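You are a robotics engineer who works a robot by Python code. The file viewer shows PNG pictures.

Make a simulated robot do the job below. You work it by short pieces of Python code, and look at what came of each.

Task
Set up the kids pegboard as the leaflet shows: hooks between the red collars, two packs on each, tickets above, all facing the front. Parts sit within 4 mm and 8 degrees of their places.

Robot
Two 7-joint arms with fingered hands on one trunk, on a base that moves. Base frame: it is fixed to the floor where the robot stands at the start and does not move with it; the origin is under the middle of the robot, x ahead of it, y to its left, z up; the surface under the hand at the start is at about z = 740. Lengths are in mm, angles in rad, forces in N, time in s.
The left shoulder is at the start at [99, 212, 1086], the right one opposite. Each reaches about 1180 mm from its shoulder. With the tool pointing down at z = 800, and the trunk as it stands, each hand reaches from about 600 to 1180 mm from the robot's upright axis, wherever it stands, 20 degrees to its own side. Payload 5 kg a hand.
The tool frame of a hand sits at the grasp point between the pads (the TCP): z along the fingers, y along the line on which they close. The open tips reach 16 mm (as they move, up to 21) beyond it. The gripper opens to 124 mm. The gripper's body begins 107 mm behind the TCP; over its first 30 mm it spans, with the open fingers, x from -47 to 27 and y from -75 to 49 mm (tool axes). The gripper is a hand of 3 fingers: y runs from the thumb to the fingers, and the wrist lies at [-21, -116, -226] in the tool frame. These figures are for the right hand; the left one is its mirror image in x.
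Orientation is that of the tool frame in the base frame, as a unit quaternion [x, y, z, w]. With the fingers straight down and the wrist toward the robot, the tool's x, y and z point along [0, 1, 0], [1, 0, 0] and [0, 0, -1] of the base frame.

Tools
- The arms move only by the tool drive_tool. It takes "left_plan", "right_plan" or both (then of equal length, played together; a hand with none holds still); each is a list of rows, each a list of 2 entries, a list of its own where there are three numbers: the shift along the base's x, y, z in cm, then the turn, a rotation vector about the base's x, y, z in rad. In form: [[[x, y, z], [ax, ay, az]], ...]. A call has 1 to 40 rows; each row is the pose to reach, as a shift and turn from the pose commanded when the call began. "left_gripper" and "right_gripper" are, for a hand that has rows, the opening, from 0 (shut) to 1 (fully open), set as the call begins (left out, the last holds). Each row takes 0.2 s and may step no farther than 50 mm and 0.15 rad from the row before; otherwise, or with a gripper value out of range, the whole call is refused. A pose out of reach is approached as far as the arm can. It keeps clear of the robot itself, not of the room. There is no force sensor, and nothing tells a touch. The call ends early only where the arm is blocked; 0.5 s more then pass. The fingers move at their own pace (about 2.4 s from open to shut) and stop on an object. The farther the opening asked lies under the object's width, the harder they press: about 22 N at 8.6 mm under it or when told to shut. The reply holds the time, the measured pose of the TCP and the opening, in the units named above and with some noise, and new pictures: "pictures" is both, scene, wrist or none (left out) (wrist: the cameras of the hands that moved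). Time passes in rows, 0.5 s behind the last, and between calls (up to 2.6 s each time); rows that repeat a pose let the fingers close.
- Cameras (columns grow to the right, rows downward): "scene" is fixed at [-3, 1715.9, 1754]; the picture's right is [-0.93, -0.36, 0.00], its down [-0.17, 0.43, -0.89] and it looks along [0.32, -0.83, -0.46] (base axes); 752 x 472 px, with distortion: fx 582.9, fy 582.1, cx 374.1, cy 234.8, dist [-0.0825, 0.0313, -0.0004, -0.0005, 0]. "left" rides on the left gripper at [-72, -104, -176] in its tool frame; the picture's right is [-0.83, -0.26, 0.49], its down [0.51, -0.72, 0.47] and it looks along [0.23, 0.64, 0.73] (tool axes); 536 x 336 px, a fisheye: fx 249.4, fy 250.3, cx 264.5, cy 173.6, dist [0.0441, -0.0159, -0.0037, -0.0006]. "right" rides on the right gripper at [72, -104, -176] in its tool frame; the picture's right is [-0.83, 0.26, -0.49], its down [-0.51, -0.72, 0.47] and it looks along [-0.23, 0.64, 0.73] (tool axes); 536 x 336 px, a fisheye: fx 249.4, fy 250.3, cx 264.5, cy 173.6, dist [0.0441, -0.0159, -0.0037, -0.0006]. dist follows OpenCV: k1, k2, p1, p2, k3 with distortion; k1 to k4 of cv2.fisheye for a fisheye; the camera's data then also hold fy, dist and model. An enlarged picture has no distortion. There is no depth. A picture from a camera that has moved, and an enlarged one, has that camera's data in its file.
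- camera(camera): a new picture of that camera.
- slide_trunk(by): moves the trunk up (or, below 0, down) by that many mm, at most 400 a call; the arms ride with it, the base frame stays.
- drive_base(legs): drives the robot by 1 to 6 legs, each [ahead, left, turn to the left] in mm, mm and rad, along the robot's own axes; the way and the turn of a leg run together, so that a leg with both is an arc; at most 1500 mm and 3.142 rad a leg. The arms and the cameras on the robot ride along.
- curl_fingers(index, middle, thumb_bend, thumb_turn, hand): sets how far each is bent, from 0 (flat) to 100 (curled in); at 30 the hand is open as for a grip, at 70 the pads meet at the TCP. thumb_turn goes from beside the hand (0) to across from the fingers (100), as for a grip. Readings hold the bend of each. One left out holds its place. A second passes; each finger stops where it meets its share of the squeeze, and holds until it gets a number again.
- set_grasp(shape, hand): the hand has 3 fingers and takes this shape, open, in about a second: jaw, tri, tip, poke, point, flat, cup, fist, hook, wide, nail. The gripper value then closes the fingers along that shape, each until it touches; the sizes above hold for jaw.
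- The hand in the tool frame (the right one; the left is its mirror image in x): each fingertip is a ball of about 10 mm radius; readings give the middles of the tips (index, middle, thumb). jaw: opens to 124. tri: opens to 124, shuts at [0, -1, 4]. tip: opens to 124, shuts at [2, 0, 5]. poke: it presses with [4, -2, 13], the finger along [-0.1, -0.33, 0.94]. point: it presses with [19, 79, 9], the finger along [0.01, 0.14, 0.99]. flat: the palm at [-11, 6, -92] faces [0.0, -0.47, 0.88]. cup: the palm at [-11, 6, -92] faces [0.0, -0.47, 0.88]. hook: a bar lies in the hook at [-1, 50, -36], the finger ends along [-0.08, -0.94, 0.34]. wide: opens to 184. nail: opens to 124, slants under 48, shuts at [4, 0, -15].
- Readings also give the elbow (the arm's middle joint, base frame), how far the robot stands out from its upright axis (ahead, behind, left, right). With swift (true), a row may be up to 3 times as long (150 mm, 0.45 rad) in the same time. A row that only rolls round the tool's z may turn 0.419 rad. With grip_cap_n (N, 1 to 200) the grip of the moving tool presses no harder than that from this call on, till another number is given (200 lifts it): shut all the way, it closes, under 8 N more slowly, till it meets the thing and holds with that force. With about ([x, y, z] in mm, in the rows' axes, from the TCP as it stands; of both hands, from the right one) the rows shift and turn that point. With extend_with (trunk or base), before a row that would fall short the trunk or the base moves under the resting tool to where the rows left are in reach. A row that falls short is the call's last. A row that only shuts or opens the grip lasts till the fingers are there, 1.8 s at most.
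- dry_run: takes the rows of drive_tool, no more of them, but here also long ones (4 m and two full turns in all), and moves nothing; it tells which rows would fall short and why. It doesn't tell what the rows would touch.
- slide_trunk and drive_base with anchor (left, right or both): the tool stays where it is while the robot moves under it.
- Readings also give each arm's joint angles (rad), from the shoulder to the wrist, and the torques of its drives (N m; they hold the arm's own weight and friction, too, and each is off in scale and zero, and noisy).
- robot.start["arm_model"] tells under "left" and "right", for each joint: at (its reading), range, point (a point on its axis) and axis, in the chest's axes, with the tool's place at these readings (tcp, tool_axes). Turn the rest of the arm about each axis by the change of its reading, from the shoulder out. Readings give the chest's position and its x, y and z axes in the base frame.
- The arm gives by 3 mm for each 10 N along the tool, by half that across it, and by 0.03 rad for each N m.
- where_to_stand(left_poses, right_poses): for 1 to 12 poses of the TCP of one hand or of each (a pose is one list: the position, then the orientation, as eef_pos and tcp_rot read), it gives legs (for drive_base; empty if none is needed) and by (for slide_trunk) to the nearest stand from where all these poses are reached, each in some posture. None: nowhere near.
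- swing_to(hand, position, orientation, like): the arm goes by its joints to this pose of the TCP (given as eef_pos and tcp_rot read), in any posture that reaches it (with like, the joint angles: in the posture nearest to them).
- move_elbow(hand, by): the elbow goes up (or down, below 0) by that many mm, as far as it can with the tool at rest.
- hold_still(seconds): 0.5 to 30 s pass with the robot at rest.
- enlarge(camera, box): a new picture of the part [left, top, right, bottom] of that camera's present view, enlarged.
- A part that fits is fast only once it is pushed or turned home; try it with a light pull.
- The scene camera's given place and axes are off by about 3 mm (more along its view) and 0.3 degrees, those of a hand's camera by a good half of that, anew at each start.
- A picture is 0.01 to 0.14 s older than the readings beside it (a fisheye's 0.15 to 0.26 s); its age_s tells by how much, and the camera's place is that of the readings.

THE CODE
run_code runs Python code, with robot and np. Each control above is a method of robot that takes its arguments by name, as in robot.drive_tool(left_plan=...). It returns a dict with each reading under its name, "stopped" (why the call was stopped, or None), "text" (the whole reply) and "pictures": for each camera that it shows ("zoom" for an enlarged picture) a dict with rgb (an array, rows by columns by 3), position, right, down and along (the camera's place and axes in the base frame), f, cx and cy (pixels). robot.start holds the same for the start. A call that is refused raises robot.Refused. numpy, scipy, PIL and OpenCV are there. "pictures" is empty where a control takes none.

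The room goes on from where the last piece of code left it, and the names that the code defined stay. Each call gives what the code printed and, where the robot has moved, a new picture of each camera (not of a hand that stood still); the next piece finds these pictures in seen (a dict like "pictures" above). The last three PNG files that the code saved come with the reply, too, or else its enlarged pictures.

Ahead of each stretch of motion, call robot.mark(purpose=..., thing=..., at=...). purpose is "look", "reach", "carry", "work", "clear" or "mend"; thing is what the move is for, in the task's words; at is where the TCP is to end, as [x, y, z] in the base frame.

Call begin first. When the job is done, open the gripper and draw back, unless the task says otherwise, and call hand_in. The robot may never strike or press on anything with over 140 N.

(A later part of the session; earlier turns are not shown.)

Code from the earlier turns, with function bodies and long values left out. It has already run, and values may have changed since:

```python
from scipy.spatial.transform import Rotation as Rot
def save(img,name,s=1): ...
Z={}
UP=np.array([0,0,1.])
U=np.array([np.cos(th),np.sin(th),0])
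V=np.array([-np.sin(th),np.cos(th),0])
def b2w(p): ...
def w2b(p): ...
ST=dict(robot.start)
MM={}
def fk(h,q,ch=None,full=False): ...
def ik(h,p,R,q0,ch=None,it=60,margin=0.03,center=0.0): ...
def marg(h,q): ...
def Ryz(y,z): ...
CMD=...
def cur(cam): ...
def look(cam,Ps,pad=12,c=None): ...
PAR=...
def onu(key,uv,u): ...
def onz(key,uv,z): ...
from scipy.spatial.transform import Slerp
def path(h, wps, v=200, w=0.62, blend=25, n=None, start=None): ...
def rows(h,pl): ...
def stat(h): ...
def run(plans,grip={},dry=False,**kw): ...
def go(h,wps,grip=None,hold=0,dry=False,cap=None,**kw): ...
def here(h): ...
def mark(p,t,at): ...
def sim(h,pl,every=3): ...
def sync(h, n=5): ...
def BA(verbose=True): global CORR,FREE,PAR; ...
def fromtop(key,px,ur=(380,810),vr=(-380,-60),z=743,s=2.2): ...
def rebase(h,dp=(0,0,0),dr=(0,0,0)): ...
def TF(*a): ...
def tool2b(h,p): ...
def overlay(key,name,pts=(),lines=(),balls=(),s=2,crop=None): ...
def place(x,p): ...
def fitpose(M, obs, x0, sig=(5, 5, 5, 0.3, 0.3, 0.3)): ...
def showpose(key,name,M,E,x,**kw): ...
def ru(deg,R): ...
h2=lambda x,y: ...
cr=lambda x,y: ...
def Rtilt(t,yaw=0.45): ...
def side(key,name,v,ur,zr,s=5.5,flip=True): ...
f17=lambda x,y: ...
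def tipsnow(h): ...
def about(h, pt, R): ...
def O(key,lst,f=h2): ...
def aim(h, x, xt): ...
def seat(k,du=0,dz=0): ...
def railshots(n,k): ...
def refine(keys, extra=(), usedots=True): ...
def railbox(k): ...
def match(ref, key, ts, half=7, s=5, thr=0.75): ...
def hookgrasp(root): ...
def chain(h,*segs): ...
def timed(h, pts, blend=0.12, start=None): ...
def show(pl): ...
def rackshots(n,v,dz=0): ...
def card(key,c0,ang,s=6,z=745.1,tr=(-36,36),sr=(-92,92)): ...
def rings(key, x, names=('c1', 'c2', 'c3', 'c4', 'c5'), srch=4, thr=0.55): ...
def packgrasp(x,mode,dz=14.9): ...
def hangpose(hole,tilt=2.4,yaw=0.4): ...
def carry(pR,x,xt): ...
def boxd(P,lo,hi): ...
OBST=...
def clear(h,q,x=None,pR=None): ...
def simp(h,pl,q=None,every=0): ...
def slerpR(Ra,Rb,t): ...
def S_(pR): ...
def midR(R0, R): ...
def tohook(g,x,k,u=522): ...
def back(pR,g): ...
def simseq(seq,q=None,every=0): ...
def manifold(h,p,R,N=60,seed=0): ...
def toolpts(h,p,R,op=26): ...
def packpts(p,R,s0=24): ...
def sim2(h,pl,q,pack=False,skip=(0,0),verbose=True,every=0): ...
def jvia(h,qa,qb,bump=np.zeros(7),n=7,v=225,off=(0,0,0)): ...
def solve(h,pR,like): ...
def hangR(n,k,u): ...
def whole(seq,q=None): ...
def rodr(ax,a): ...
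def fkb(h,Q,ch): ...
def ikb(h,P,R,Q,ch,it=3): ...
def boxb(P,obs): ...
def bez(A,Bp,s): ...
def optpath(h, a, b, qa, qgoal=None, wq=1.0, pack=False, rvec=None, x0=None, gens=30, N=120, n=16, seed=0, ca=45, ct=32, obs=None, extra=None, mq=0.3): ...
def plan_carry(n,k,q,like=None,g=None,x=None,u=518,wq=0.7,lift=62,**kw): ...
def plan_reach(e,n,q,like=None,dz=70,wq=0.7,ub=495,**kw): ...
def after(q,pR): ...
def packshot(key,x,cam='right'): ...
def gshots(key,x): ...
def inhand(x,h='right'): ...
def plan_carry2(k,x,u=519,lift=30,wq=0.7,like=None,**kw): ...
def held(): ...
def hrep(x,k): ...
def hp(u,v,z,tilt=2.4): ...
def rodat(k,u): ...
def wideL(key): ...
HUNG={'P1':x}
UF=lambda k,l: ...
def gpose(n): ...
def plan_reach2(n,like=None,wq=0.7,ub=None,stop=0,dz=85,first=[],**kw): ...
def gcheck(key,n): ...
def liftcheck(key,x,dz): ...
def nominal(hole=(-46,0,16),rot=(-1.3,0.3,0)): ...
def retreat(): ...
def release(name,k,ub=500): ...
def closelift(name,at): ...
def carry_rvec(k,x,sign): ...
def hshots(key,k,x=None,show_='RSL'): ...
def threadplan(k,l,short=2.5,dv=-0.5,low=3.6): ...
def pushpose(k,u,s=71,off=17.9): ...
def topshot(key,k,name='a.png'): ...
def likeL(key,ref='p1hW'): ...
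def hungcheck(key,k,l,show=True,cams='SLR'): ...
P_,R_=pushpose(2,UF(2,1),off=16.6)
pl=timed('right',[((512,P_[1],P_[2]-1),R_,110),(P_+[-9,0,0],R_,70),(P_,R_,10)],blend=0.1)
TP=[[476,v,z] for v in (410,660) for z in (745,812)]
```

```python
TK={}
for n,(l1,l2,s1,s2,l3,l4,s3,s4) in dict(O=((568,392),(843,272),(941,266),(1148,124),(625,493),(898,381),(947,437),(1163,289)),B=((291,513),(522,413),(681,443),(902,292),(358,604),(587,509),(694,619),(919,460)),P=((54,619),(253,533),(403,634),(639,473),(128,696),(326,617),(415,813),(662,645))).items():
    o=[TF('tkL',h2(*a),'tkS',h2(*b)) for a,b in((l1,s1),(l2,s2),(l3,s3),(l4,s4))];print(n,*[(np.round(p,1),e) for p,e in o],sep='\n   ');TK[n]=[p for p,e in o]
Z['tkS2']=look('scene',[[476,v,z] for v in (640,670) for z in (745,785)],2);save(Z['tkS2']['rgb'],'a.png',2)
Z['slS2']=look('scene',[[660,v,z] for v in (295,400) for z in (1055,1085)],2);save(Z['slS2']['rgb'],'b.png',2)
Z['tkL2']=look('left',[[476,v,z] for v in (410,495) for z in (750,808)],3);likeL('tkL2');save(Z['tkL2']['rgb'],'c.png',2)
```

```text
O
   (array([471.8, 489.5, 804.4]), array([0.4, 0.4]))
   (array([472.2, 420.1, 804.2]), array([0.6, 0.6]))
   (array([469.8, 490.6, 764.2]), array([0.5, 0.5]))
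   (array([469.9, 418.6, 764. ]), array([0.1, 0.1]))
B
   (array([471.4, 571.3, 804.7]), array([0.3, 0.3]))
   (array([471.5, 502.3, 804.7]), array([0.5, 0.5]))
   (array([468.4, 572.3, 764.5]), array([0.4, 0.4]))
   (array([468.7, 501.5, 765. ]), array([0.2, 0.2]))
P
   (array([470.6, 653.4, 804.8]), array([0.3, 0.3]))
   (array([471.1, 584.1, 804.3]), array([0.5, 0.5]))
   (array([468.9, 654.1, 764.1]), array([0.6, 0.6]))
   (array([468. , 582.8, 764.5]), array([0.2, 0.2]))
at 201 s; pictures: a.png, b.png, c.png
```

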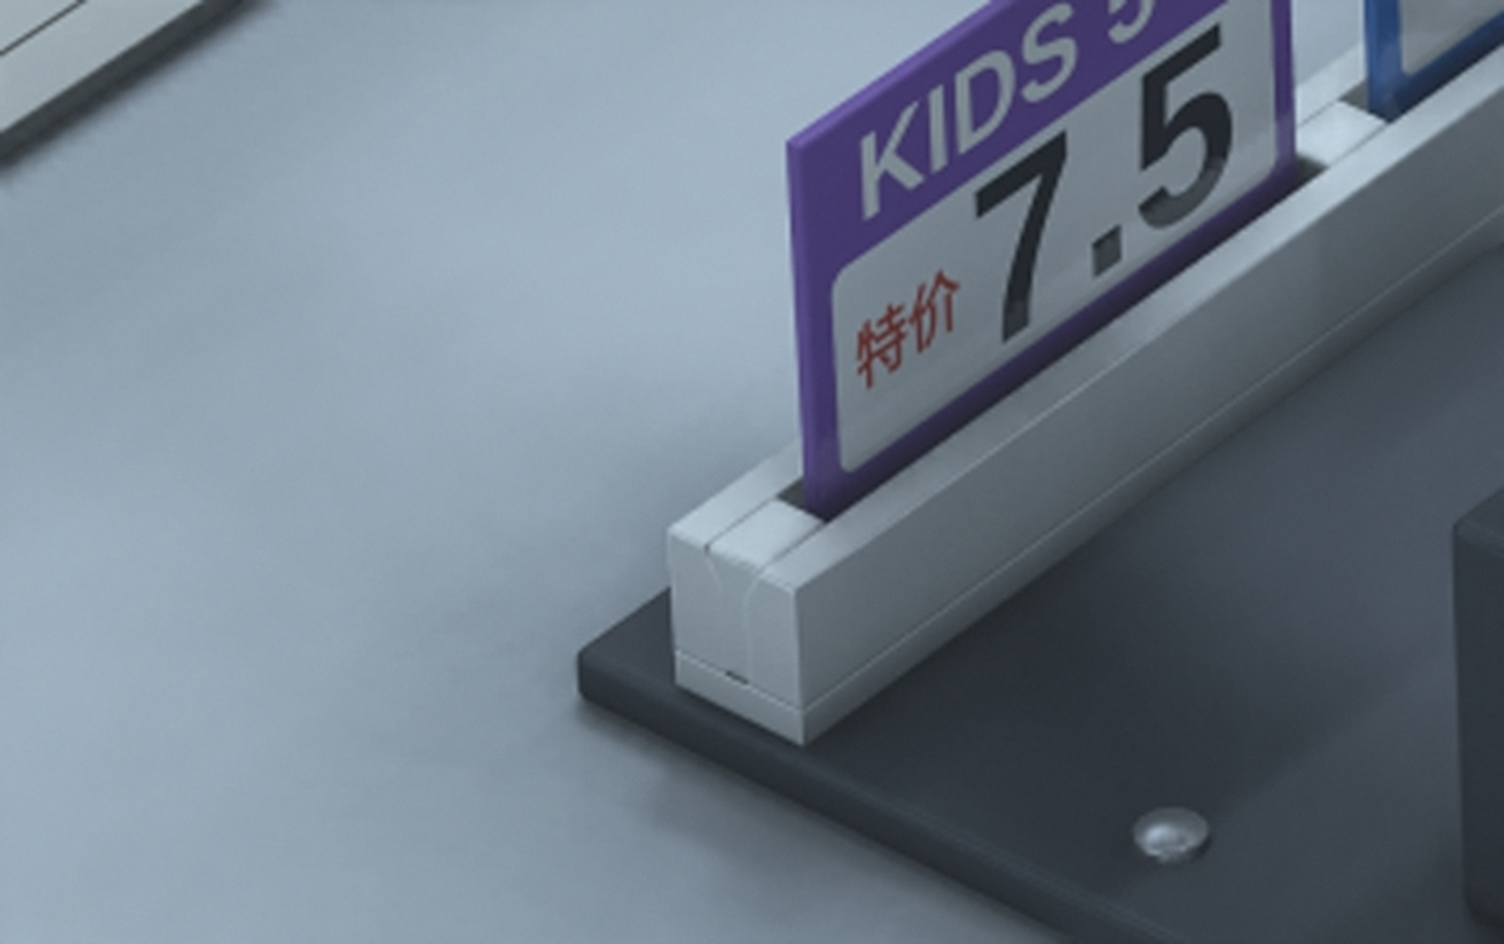

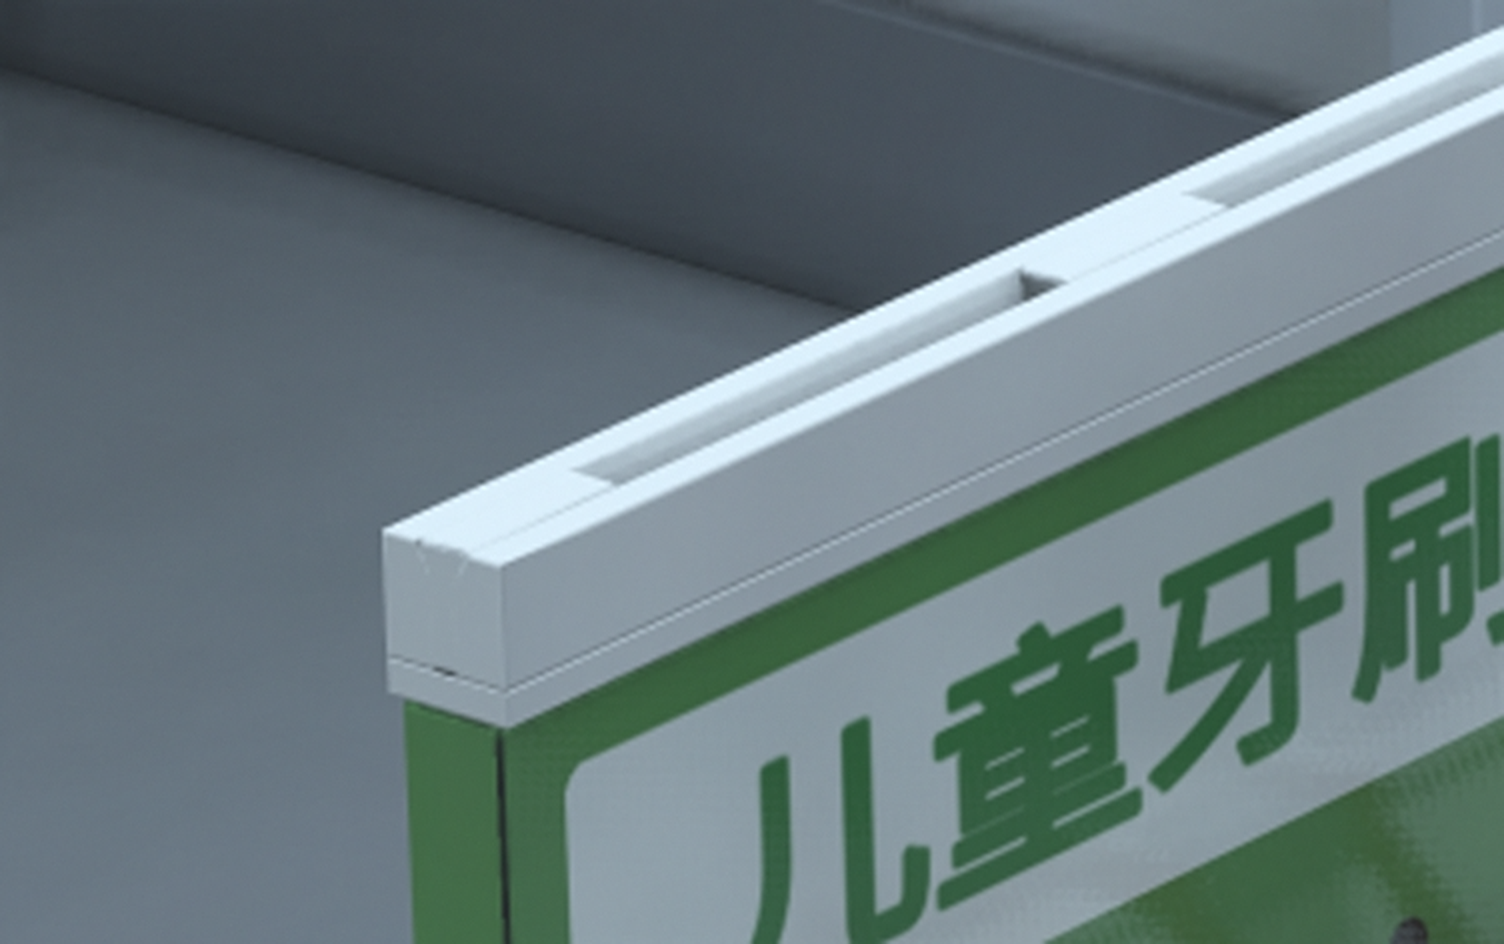

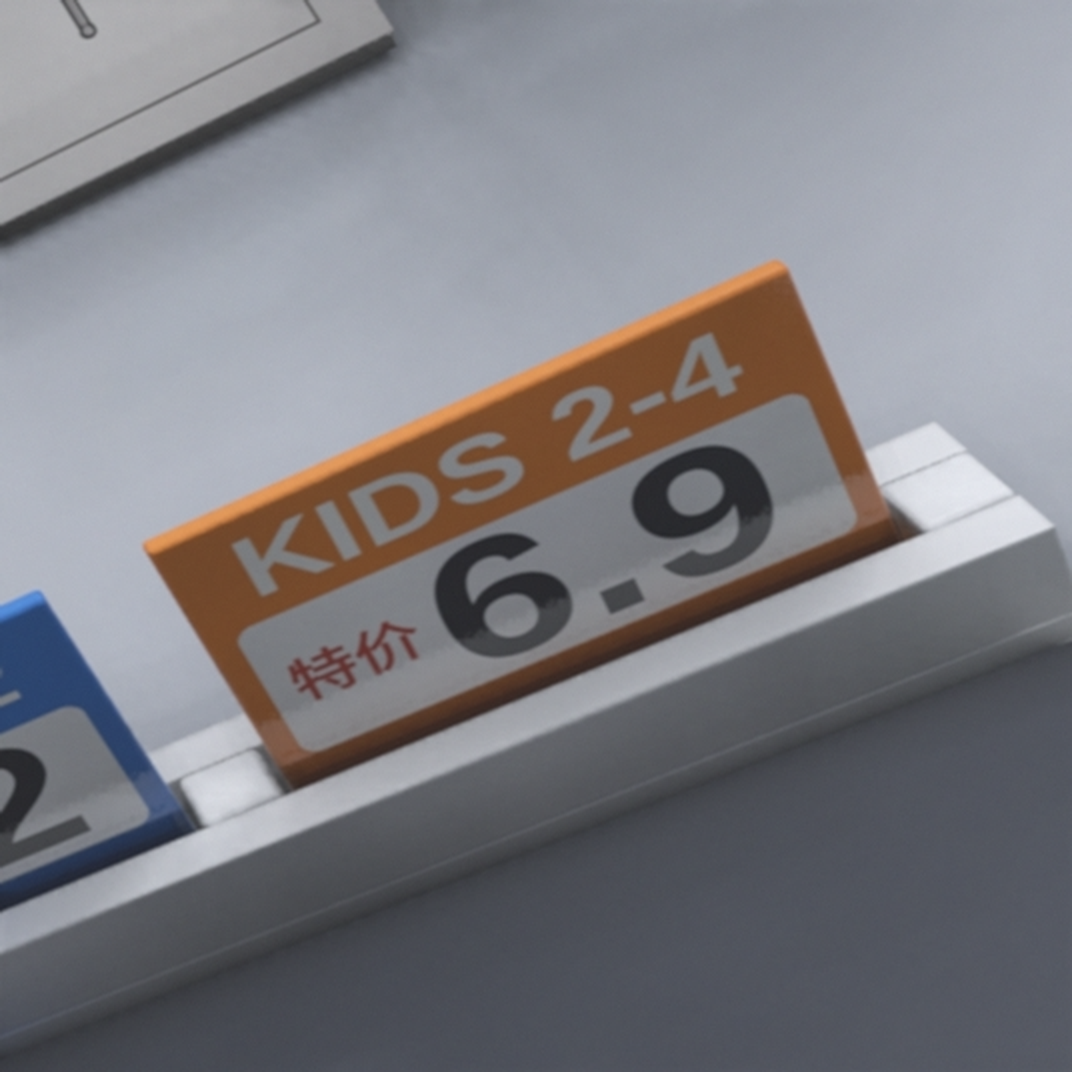

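```python
import inspect
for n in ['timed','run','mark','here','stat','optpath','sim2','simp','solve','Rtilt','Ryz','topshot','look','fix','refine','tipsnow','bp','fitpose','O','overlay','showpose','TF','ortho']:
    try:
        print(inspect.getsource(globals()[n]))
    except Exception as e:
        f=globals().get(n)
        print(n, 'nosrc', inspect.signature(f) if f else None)
print(OBST.keys() if hasattr(OBST,'keys') else OBST)
print(PAR)
print(TK)
stat()
```

```text
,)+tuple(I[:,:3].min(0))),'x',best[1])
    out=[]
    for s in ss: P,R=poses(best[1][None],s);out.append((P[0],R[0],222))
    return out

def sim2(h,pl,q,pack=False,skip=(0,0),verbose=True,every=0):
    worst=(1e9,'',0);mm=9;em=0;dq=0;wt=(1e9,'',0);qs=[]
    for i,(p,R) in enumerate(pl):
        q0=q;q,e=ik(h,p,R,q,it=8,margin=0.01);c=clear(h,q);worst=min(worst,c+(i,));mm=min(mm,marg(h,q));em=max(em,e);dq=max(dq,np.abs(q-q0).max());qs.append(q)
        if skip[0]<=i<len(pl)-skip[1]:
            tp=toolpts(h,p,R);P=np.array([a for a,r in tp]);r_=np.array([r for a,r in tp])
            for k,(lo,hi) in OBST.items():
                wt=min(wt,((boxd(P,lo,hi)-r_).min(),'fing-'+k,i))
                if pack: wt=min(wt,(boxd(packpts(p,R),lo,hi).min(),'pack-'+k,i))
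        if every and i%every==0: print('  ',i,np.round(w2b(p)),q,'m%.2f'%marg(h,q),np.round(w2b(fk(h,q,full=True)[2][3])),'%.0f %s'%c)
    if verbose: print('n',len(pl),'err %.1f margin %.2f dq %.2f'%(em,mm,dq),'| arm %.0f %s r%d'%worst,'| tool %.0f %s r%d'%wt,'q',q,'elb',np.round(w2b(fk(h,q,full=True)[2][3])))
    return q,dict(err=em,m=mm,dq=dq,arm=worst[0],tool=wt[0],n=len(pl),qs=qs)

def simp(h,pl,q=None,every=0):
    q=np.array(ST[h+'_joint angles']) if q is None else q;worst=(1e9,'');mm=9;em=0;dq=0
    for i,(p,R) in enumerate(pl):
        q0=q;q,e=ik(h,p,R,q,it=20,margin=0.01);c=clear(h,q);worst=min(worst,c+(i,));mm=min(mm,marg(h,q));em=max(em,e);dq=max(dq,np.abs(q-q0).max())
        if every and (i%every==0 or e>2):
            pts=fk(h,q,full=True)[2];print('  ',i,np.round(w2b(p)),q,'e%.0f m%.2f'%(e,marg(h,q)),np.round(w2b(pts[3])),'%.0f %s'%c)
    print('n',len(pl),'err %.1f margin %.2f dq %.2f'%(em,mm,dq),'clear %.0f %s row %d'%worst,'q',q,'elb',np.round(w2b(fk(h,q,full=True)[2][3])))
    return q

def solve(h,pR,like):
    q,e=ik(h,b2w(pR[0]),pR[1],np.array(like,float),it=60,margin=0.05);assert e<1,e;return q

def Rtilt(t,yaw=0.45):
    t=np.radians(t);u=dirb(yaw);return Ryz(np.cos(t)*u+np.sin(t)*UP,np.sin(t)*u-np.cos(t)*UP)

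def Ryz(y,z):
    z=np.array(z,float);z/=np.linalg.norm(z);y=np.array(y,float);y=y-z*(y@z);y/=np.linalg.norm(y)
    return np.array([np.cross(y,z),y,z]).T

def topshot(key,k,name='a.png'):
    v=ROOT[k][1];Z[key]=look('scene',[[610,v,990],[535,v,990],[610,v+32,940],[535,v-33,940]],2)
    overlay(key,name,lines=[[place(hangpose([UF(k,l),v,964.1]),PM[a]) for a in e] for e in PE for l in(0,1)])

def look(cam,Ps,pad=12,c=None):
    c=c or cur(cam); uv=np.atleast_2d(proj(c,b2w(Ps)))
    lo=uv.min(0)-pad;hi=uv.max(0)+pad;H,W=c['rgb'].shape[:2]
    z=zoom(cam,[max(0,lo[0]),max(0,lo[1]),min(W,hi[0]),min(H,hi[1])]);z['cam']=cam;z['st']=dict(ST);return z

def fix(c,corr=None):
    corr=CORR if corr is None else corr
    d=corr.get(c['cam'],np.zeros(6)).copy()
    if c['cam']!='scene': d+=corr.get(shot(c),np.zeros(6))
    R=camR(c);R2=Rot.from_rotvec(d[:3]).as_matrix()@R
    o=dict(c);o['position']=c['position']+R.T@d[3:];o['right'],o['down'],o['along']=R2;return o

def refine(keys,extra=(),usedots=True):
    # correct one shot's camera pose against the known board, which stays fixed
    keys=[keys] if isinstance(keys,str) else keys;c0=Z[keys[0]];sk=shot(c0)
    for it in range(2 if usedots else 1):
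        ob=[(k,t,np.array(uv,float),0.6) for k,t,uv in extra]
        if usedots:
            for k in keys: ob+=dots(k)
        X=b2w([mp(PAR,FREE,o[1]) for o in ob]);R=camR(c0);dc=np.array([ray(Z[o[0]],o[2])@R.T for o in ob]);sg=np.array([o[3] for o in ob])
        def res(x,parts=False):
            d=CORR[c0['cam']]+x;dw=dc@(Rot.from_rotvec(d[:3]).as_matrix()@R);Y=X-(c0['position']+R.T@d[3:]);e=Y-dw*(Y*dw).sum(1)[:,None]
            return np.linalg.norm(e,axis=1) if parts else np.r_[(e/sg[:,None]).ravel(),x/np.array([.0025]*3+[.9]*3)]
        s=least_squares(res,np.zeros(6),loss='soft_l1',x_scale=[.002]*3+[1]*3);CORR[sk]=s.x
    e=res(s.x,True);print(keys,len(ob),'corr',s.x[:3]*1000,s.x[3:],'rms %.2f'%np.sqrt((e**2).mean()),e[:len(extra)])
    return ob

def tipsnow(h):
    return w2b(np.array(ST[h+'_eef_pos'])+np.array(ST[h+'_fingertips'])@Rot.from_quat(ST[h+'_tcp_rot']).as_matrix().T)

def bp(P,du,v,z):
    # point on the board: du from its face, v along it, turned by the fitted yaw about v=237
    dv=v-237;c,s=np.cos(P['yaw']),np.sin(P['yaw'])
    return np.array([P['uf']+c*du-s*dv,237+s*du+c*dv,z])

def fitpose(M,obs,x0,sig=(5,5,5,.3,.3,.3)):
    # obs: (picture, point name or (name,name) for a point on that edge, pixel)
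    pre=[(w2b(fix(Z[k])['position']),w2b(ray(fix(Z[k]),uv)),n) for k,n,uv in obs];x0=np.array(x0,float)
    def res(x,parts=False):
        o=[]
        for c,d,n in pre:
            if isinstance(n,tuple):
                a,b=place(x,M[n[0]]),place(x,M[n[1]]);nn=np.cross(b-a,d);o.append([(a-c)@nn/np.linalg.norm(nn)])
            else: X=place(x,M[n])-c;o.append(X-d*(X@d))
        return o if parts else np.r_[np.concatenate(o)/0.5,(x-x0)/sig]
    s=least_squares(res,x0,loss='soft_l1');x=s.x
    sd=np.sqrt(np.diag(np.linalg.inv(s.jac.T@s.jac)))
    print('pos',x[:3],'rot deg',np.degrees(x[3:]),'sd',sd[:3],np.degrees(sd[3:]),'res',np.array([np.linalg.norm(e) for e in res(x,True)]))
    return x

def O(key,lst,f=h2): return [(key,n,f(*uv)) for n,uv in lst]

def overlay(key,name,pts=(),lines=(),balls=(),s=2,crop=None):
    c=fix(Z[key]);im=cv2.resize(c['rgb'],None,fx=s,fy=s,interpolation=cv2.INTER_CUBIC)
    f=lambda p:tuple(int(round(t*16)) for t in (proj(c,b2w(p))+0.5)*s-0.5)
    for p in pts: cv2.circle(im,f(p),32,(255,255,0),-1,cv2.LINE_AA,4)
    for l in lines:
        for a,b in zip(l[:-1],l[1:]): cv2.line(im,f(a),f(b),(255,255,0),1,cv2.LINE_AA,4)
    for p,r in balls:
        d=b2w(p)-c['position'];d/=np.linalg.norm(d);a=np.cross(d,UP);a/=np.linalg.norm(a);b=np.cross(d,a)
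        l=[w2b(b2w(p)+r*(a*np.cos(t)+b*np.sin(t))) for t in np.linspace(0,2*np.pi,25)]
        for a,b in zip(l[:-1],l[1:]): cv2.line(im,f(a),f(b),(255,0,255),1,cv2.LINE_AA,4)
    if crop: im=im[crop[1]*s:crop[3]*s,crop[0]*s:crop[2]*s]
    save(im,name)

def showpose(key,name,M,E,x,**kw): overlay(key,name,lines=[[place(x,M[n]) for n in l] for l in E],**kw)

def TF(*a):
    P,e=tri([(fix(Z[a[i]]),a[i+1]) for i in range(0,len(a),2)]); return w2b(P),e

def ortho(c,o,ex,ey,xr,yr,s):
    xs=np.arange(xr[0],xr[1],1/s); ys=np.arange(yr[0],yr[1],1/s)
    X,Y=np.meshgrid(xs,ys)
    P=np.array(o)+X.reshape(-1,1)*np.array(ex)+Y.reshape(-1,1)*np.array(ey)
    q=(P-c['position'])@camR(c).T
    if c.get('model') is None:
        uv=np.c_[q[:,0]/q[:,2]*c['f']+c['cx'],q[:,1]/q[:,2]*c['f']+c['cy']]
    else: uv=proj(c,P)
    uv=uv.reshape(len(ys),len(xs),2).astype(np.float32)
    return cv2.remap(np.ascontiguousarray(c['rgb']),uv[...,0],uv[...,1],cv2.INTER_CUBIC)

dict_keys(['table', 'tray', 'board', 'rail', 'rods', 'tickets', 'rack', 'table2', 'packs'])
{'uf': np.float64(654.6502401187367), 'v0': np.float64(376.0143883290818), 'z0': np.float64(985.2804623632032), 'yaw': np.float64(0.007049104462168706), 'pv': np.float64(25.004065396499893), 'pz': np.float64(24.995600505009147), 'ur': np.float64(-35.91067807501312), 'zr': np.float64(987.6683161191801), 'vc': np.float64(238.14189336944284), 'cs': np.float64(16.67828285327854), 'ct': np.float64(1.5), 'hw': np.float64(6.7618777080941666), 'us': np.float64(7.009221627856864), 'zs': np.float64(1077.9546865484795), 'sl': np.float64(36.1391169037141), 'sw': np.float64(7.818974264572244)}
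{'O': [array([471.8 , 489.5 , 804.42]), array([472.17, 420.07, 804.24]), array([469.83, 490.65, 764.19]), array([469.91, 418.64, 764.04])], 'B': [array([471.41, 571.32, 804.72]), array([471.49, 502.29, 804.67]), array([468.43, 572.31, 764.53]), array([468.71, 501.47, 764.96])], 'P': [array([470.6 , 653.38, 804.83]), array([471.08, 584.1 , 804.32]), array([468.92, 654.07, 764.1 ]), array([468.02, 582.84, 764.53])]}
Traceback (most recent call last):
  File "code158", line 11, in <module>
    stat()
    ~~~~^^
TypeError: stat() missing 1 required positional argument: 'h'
at 201 s; pictures: none, as the robot has not moved
```

```python
stat('left');stat('right')
c=cur('scene');save(c['rgb'],'a.png',2)
c=cur('left');save(c['rgb'],'b.png',2)
```

```text
left t 200.6 cmd [470. 560. 900.] err [-0.04  0.22  1.9 ] rot [-1.64 -1.85  2.74] open 28.4 q [ 0.21  1.17 -0.18  2.2   0.12 -0.66  1.06] elb [-129.  779. 1088.]
right t 200.6 cmd [558.23 138.78 964.1 ] err [ 0.11 -0.52  0.3 ] rot [-3.33  4.26 -0.75] open 26.8 q [ 1.46  0.88 -1.75  2.15 -0.89 -0.87  0.36] elb [ 264. -390. 1114.]
at 201 s; pictures: a.png, b.png
```

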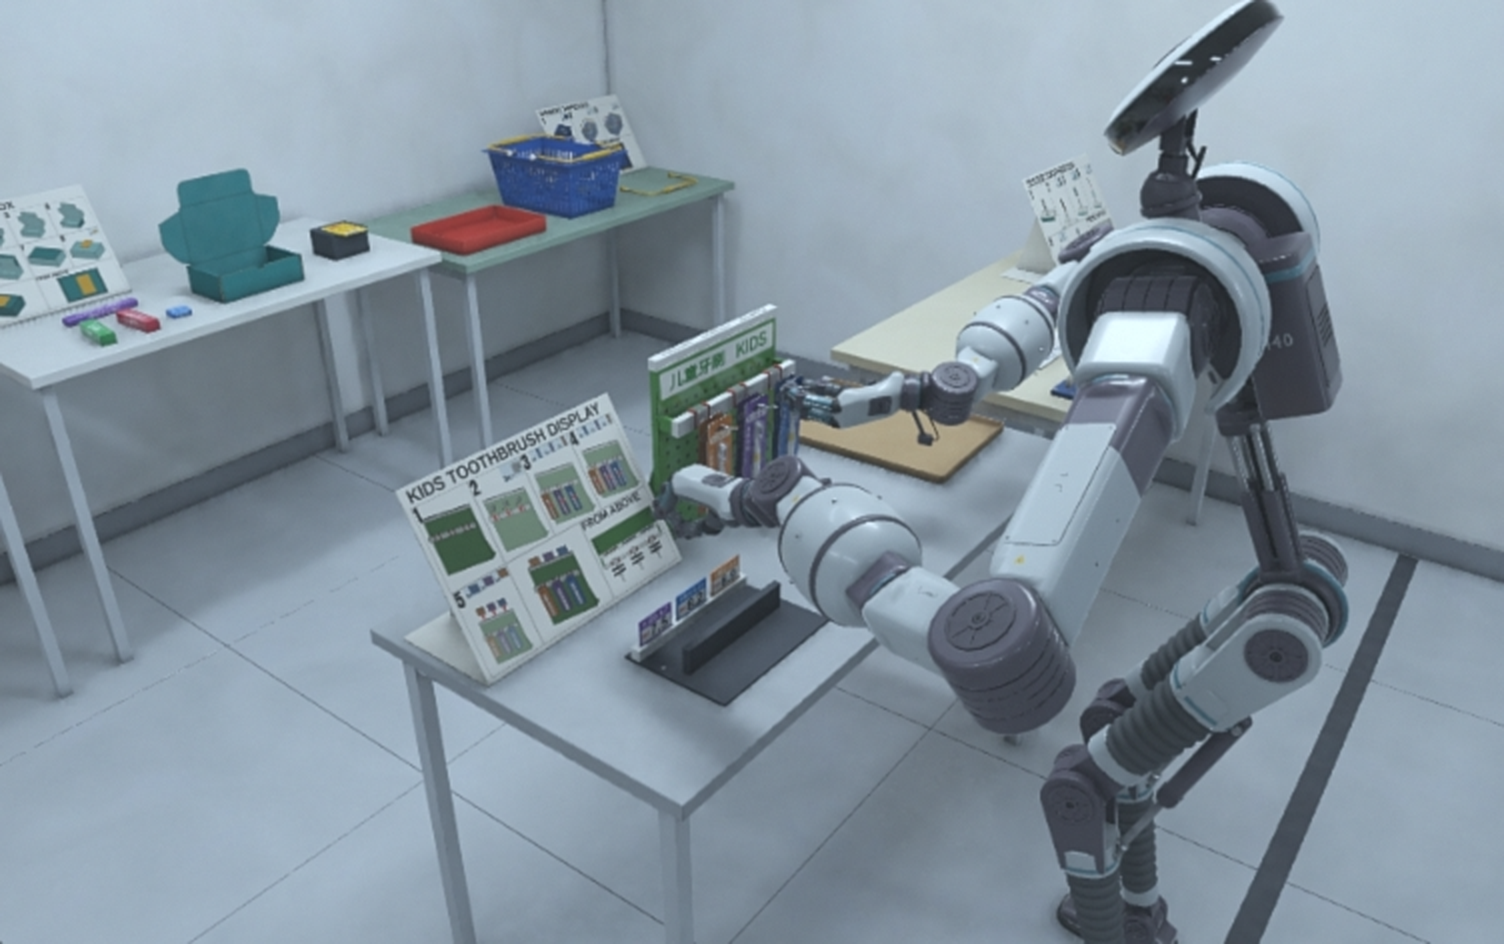

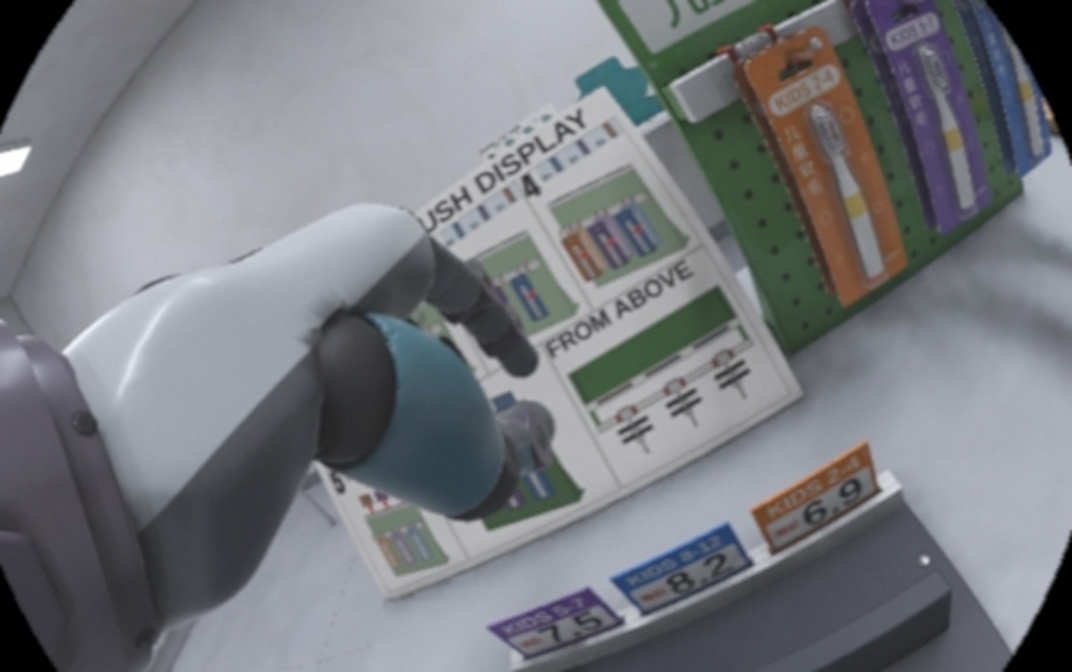

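```python
qR=np.array(ST['right_joint angles']);qL=np.array(ST['left_joint angles'])
G=here('right');R0=CMD['right'][1]
print([k for k in ST if k.startswith('left')])
print(ST.get('left_fingertips'),ST.get('left_shape'))
for nm,Pk,Rk in [('a',(690,-150,1000),Ryz(V,-UP)),('b',(660,-130,1030),Ryz(V,U*0.5-UP*0.866)),('c',(640,-110,1060),Ryz(V,U*0.707-UP*0.707))]:
    cam=w2b(b2w(Pk)+Rk@np.array([72,-104,-176.]));al=Rk@np.array([-0.23,0.64,0.73]);ri=Rk@np.array([-0.83,0.26,-0.49]);dn=Rk@np.array([-0.51,-0.72,0.47])
    print(nm,'cam',cam)
    for v in(338,138):
        d=b2w([662,v,1090])-b2w(cam);d/=np.linalg.norm(d);print('   ang right %.0f down %.0f'%(np.degrees(np.arctan2(d@ri,d@al)),np.degrees(np.arctan2(d@dn,d@al))), 'tool dir',Rk.T@d)
    pl=timed('right',[(G+[-5,0,0],None,30),((497,G[1],G[2]),None,150),((500,20,985),Slerp([0,1],Rot.from_matrix([R0,Rk]))(0.3).as_matrix(),220),(Pk,Rk,220)])
    sim2('right',pl,qR,skip=(3,0))
print('left')
for tilt in (0,15,28):
    q=qL
    R=Rtilt(tilt)
    for p in [(473,455,850),(473,455,796),(661,338,1140),(661,338,1110),(472,619,796),(662,238,1110),(472,537,796),(662,138,1110)]:
        q,e=ik('left',b2w(p),R,q,it=80,margin=0.03);print(tilt,p,q,'e%.1f m%.2f'%(e,marg('left',q)),clear('left',q),np.round(w2b(fk('left',q,full=True)[2][3])))
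print(MM['left']['rng'])
```

```text
['left_eef_pos', 'left_tcp_rot', 'left_opening', 'left_shape', 'left_bend', 'left_fingertips', 'left_joint angles', 'left_joint torques', 'left_elbow', "left joints allow a turn about the tool's z of"]
[[-8.4, 51.0, 4.9], [13.6, -15.8, -44.4], [-6.2, 9.2, -4.0]] fingers
a cam [ 618. -254. 1176.]
   ang right 18 down -39 tool dir [-0.07  0.99  0.14]
   ang right 17 down -34 tool dir [-0.11  0.97  0.21]
n 17 err 0.0 margin 0.02 dq 0.68 | arm 64 hand-rods r0 | tool 27 fing-rods r3 q [ 2.23  0.87 -2.17  1.26  2.55 -1.1  -1.46] elb [ 305. -391. 1351.]
b cam [ 509.64 -234.   1146.42]
   ang right 20 down -32 tool dir [-0.17  0.96  0.21]
   ang right 19 down -24 tool dir [-0.26  0.92  0.31]
n 14 err 0.0 margin 0.01 dq 0.87 | arm 63 hand-rods r0 | tool 26 fing-rods r3 q [ 2.42  1.11 -2.27  1.76  2.2  -0.53 -1.43] elb [ 208. -472. 1366.]
c cam [ 464.64 -214.   1133.54]
   ang right 17 down -28 tool dir [-0.19  0.94  0.29]
   ang right 15 down -17 tool dir [-0.27  0.87  0.42]
n 12 err 0.0 margin 0.01 dq 0.80 | arm 64 hand-rods r0 | tool 27 fing-rods r3 q [ 2.63  1.15 -2.5   1.97  1.89 -0.23 -1.24] elb [ 174. -486. 1393.]
left
0 (473, 455, 850) [ 0.78  0.99 -0.64  2.14  0.58 -1.23  0.78] e0.0 m0.38 (np.float64(100.44249472980215), 'hand-packs') [   8.  745. 1036.]
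0 (473, 455, 796) [ 0.73  0.96 -0.67  2.07  0.51 -1.14  0.79] e0.0 m0.44 (np.float64(69.48351688875002), 'hand-tickets') [  -2.  736. 1017.]
0 (661, 338, 1140) [ 1.49  0.54 -0.69  1.77  0.73 -1.73  0.65] e0.0 m0.28 (np.float64(139.71129984607893), 'hand-board') [ 278.  605. 1112.]
0 (661, 338, 1110) [ 1.44  0.55 -0.7   1.78  0.71 -1.69  0.66] e0.0 m0.32 (np.float64(109.85169917599373), 'hand-board') [ 268.  608. 1096.]
0 (472, 619, 796) [ 0.59  1.17 -0.5   1.9   0.78 -0.87  0.56] e0.0 m0.61 (np.float64(69.64656433555983), 'hand-tickets') [ -56.  785. 1092.]
0 (662, 238, 1110) [ 1.46  0.38 -0.75  1.76  0.6  -1.77  0.73] e0.0 m0.24 (np.float64(109.74937415632871), 'hand-board') [ 307.  535. 1086.]
0 (472, 537, 796) [ 0.63  1.06 -0.54  2.    0.63 -1.02  0.67] e0.0 m0.51 (np.float64(69.64448789019292), 'hand-tickets') [ -37.  761. 1048.]
0 (662, 138, 1110) [ 1.48  0.2  -0.8   1.7   0.5  -1.81  0.79] e0.0 m0.19 (np.float64(109.74935639283257), 'hand-board') [ 335.  456. 1084.]
15 (473, 455, 850) [ 0.56  1.01 -0.54  2.21  0.26 -1.01  0.91] e0.0 m0.30 (np.float64(118.85329555519795), 'hand-tickets') [ -47.  746. 1022.]
15 (473, 455, 796) [ 0.51  0.96 -0.56  2.13  0.17 -0.93  0.92] e0.0 m0.38 (np.float64(68.55094164583002), 'hand-tickets') [ -58.  732. 1000.]
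15 (661, 338, 1140) [ 1.36  0.58 -0.65  1.94  0.54 -1.56  0.68] e0.0 m0.45 (np.float64(134.6091444937784), 'hand-board') [ 243.  621. 1071.]
15 (661, 338, 1110) [ 1.31  0.59 -0.66  1.95  0.51 -1.52  0.69] e0.0 m0.49 (np.float64(105.86559606190161), 'hand-board') [ 231.  623. 1056.]
15 (472, 619, 796) [ 0.36  1.2  -0.38  1.96  0.42 -0.59  0.83] e0.0 m0.55 (np.float64(68.97627932361041), 'hand-tickets') [-100.  787. 1096.]
15 (662, 238, 1110) [ 1.34  0.41 -0.73  1.92  0.38 -1.62  0.75] e0.0 m0.39 (np.float64(105.55734435933883), 'hand-board') [ 275.  549. 1043.]
15 (472, 537, 796) [ 0.44  1.1  -0.48  2.06  0.28 -0.76  0.9 ] e0.0 m0.45 (np.float64(68.97626012773259), 'hand-tickets') [ -82.  767. 1053.]
15 (662, 138, 1110) [ 1.37  0.23 -0.8   1.86  0.25 -1.69  0.8 ] e0.0 m0.32 (np.float64(105.55609104646061), 'hand-board') [ 307.  466. 1039.]
28 (473, 455, 850) [ 0.35  0.93 -0.39  2.22 -0.06 -0.82  0.98] e0.0 m0.29 (np.float64(111.21860659551169), 'hand-rack') [-103.  721.  985.]
28 (473, 455, 796) [ 0.31  0.87 -0.41  2.13 -0.15 -0.73  1.  ] e0.0 m0.38 (np.float64(57.23392246645392), 'hand-rack') [-116.  700.  961.]
28 (661, 338, 1140) [ 1.22  0.59 -0.6   2.05  0.33 -1.39  0.7 ] e0.0 m0.46 (np.float64(128.05457586834143), 'hand-board') [ 209.  625. 1029.]
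28 (661, 338, 1110) [ 1.18  0.6  -0.61  2.05  0.29 -1.35  0.72] e0.0 m0.47 (np.float64(101.19735158198057), 'hand-board') [ 194.  626. 1015.]
28 (472, 619, 796) [ 0.15  1.08 -0.19  1.96  0.02 -0.42  1.04] e0.0 m0.55 (np.float64(57.2168551178288), 'hand-rack') [-148.  761. 1050.]
28 (662, 238, 1110) [ 1.23  0.44 -0.72  2.03  0.16 -1.46  0.77] e0.0 m0.49 (np.float64(100.71657337443366), 'hand-board') [ 242.  556. 1005.]
28 (472, 537, 796) [ 0.27  1.05 -0.38  2.06 -0.14 -0.59  1.17] e0.0 m0.45 (np.float64(57.21693337676152), 'hand-rack') [-122.  753. 1033.]
28 (662, 138, 1110) [ 1.28  0.26 -0.82  1.96  0.03 -1.54  0.82] e0.0 m0.47 (np.float64(100.71521355018777), 'hand-board') [ 278.  477. 1002.]
[[-1.15  2.97]
 [-0.4   2.57]
 [-2.57  2.57]
 [ 0.03  2.51]
 [-2.86  2.86]
 [-2.01  2.01]
 [-3.    3.  ]]
at 201 s; pictures: none, as the robot has not moved
```

```python
def camview(h,Pk,Rk,pts):
    sg=1 if h=='right' else -1;M=np.array([sg,1,1.])
    cam=b2w(Pk)+Rk@(M*[72,-104,-176.]);al=Rk@(M*[-0.23,0.64,0.73]);ri=Rk@np.array([-0.83,0.26*sg,-0.49*sg]);dn=Rk@np.array([-0.51*sg,-0.72,0.47])
    s='cam %s'%np.round(w2b(cam))
    for p in pts:
        d=b2w(p)-cam;L=np.linalg.norm(d);d/=L;s+=' | r %.0f d %.0f L %.0f dir %s'%(np.degrees(np.arctan2(d@ri,d@al)),np.degrees(np.arctan2(d@dn,d@al)),L,np.round(Rk.T@d,2))
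    print(s)
for Pk,yaw,pit in [((560,-80,1100),0,0),((560,-60,1080),15,0),((560,-60,1120),15,10),((580,-70,1130),20,10),((540,-40,1060),10,0)]:
    Rk=Rot.from_rotvec(UP*np.radians(yaw)).as_matrix()@Rot.from_rotvec(V*np.radians(pit)).as_matrix()@R0
    print(Pk,yaw,pit);camview('right',Pk,Rk,[(661,338,1090),(662,138,1090)])
    pl=timed('right',[(G+[-5,0,0],None,30),((492,G[1],G[2]),None,150),((492,40,1010),Slerp([0,1],Rot.from_matrix([R0,Rk]))(0.4).as_matrix(),220),(Pk,Rk,220)])
    sim2('right',pl,qR,skip=(3,0))
```

```text
(560, -80, 1100) 0 0
cam [ 388. -185. 1021.] | r 5 d -21 L 594 dir [-0.1   0.88  0.47] | r -1 d -10 L 429 dir [-0.13  0.75  0.65]
n 11 err 0.0 margin 0.14 dq 0.10 | arm 64 hand-rods r0 | tool 32 fing-rods r3 q [ 1.61  1.44 -1.65  2.31 -1.04 -0.47  0.72] elb [  82. -535. 1247.]
(560, -60, 1080) 15 0
cam [ 421. -206. 1001.] | r -0 d -11 L 601 dir [-0.12  0.77  0.63] | r -4 d -0 L 430 dir [-0.18  0.62  0.76]
n 11 err 0.0 margin 0.17 dq 0.34 | arm 63 hand-rods r0 | tool 31 fing-rods r3 q [ 1.62  1.43 -1.66  2.18 -1.93 -0.36  1.6 ] elb [  87. -534. 1245.]
(560, -60, 1120) 15 10
cam [ 410. -209. 1072.] | r -1 d -11 L 602 dir [-0.11  0.77  0.63] | r -5 d -1 L 429 dir [-0.14  0.62  0.77]
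n 11 err 0.0 margin 0.15 dq 0.80 | arm 64 hand-rods r0 | tool 32 fing-rods r3 q [ 1.75  1.47 -1.62  2.23 -2.21 -0.1   2.1 ] elb [  74. -539. 1263.]
(580, -70, 1130) 20 10
cam [ 444. -232. 1082.] | r -2 d -11 L 610 dir [-0.1   0.75  0.65] | r -6 d -2 L 429 dir [-0.12  0.63  0.77]
n 12 err 0.0 margin 0.10 dq 0.90 | arm 63 hand-rods r0 | tool 31 fing-rods r3 q [ 2.13  1.44 -1.98  2.13 -2.76 -0.24  2.68] elb [  86. -536. 1284.]
(540, -40, 1060) 10 0
cam [ 389. -173.  981.] | r 2 d -11 L 590 dir [-0.16  0.77  0.62] | r -2 d 2 L 429 dir [-0.22  0.6   0.77]
n 10 err 0.0 margin 0.16 dq 0.21 | arm 63 hand-rods r0 | tool 31 fing-rods r3 q [ 1.55  1.4  -1.67  2.26 -1.47 -0.42  1.07] elb [  97. -529. 1232.]
at 201 s; pictures: none, as the robot has not moved
```

```python
Pk=(575,-90,1090)
pl=timed('right',[(G+[-5,0,0],None,30),((492,G[1],G[2]),None,150),((492,40,1005),None,220),(Pk,None,220)])
sim2('right',pl,qR,skip=(3,0));show(pl)
mark('clear','second blue pack',Pk)
r=run({'right':pl})
topshot('fin2',2,'a.png')
Z['rpW']=dict(cur('right'),cam='right');save(Z['rpW']['rgb'],'b.png',2)
```

```text
n 12 err 0.0 margin 0.15 dq 0.10 | arm 63 hand-rods r0 | tool 30 fing-rods r3 q [ 1.6   1.43 -1.64  2.26 -1.12 -0.46  0.8 ] elb [  86. -534. 1244.]
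12 rows [(554, 139, 964), (539, 139, 964), (514, 137, 965), (496, 124, 970), (492, 92, 984), (494, 55, 1000), (505, 22, 1017), (523, -9, 1037), (542, -39, 1056), (561, -67, 1075), (572, -86, 1087), (575, -90, 1090)]
right t 203.5 cmd [ 575.  -90. 1090.] err [-0.29  1.24  0.3 ] rot [-3.33  4.26 -0.75] open 26.8 q [ 1.55  1.43 -1.59  2.26 -1.11 -0.45  0.79] elb [  84. -531. 1244.]
at 204 s; pictures: scene, right, a.png, b.png
```

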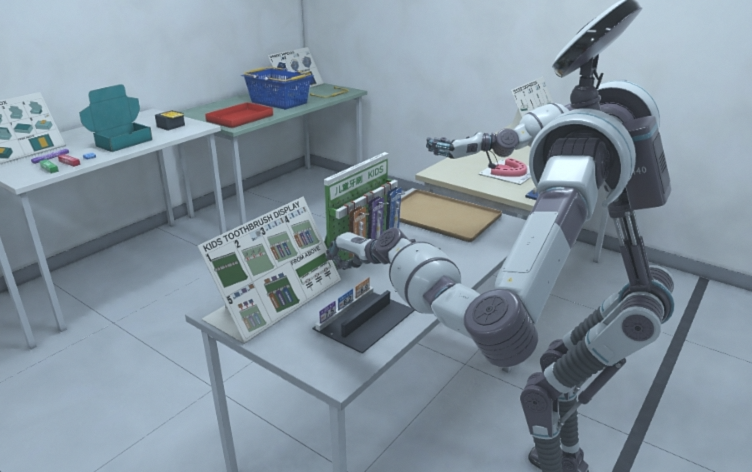

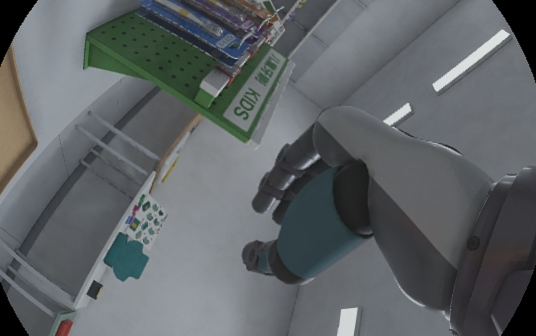

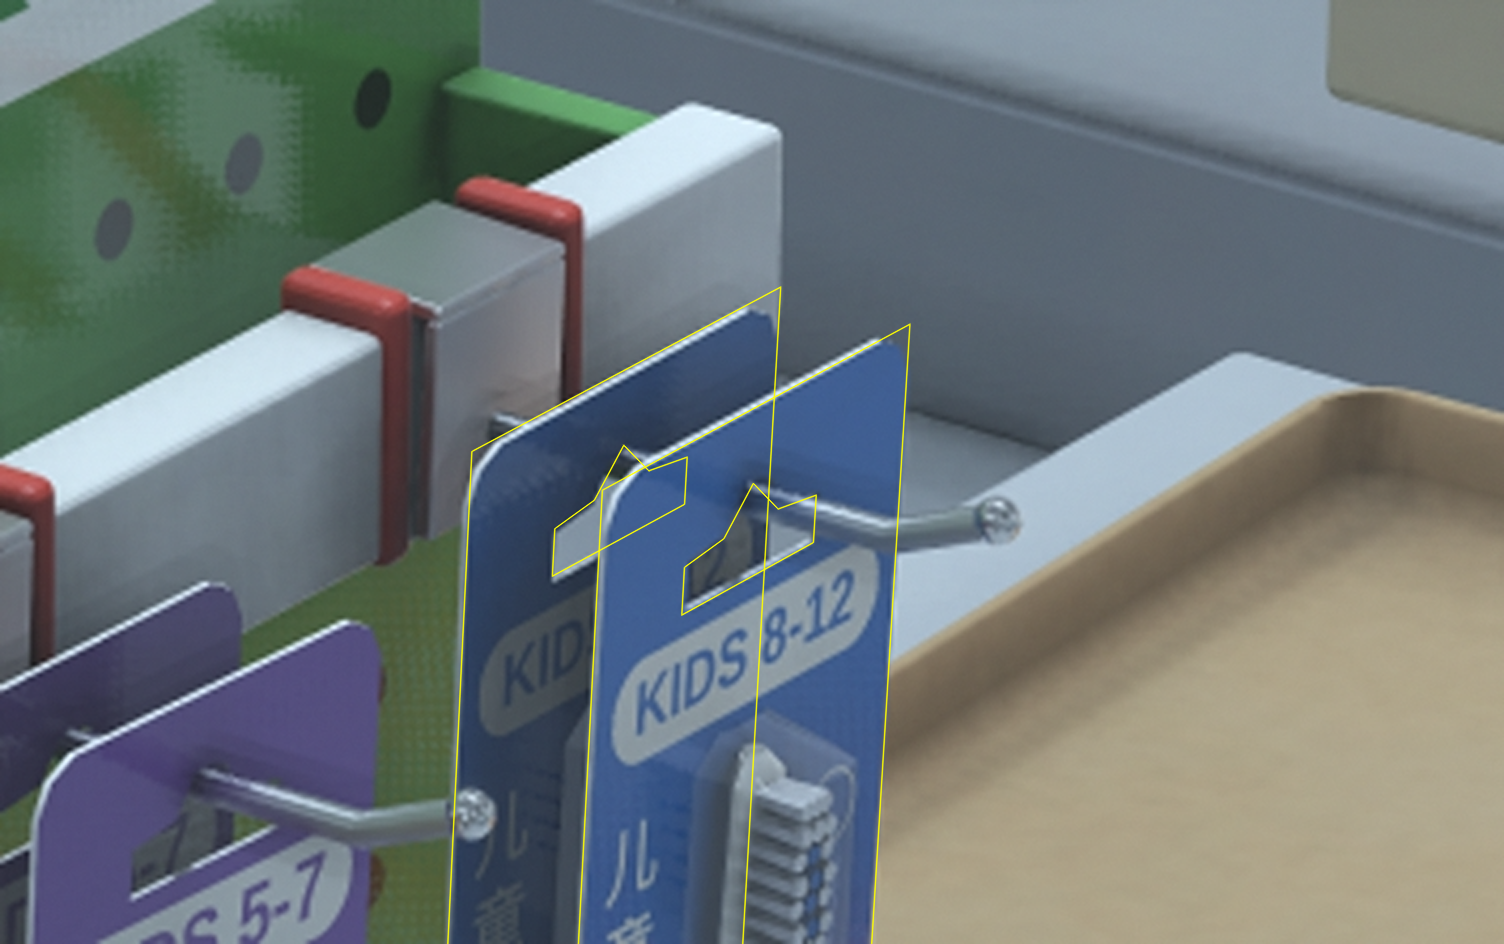

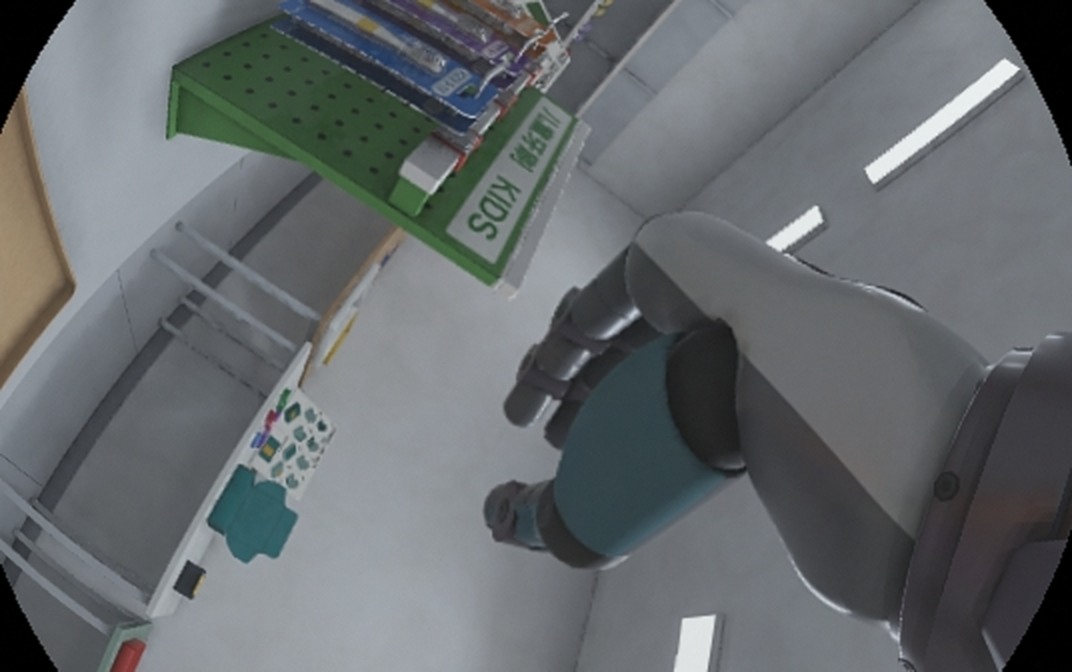

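```python
RT=Rtilt(0,0.35)
TC={'O':(473.0,454.8),'B':(472.5,536.8),'P':(471.9,618.7)}
p=(TC['O'][0],TC['O'][1],836)
pl=timed('left',[((472,462,872),RT,55),(p,RT,55)])
sim2('left',pl,qL);show(pl)
mark('reach','orange ticket',(p[0],p[1],796))
r=run({'left':pl},{'left':0.25})
print(ST['left_shape'],ST['left_fingertips'],ST['left_bend'])
```

```text
n 15 err 0.0 margin 0.31 dq 0.07 | arm 100 hand-packs r14 | tool 21 fing-tickets r14 q [ 0.74  0.96 -0.61  2.11  0.55 -1.22  0.76] elb [   1.  736. 1022.]
15 rows [(470, 555, 899), (470, 546, 896), (470, 536, 893), (471, 526, 890), (471, 516, 887), (471, 505, 884), (471, 495, 882), (472, 485, 879), (472, 475, 876), (472, 466, 872), (472, 461, 864), (472, 458, 854), (473, 456, 844), (473, 455, 837), (473, 455, 836)]
left t 206.8 cmd [473.  454.8 836. ] err [-0.87  0.72 -0.4 ] rot [-4.78 -6.41  1.78] open 30.6 q [ 0.73  0.96 -0.6   2.12  0.55 -1.22  0.75] elb [  -1.  735. 1021.]
jaw [[-7.6, 24.6, 5.0], [15.8, 25.7, 5.1], [-0.3, -27.3, 3.4]] [60.0, 60.0, 60.0, 100.0]
at 207 s; pictures: scene, left
```

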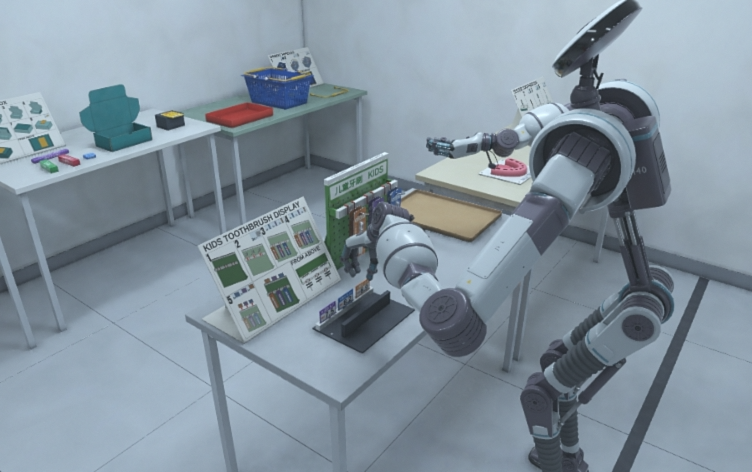

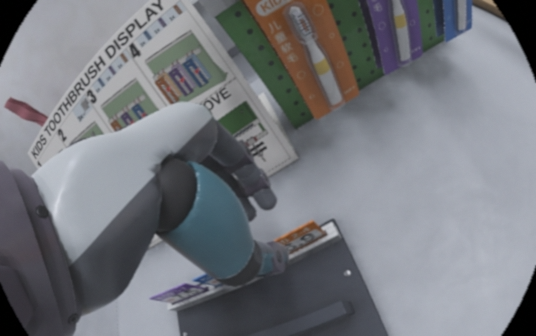

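```python
tp=tipsnow('left');print(tp)
def tkpts(u,v,zt=804.5): return [[u-1,v+35,zt-40.2],[u-1,v+35,zt],[u-1,v-35,zt],[u-1,v-35,zt-40.2]]
Z['t0S']=look('scene',[[473,500,760],[473,410,760],[445,455,860],[505,455,860]],4)
overlay('t0S','a.png',lines=[tkpts(*TC['O']),tkpts(*TC['B'])],balls=[(t,10) for t in tp])
Z['t0L']=look('left',[[473,500,760],[473,410,760],[445,455,840],[505,455,840]],8)
overlay('t0L','b.png',lines=[tkpts(*TC['O']),tkpts(*TC['B'])],balls=[(t,10) for t in tp])
```

```text
[[496.82 448.09 830.79]
 [497.73 471.5  830.59]
 [444.85 454.99 832.03]]
at 207 s; pictures: a.png, b.png
```

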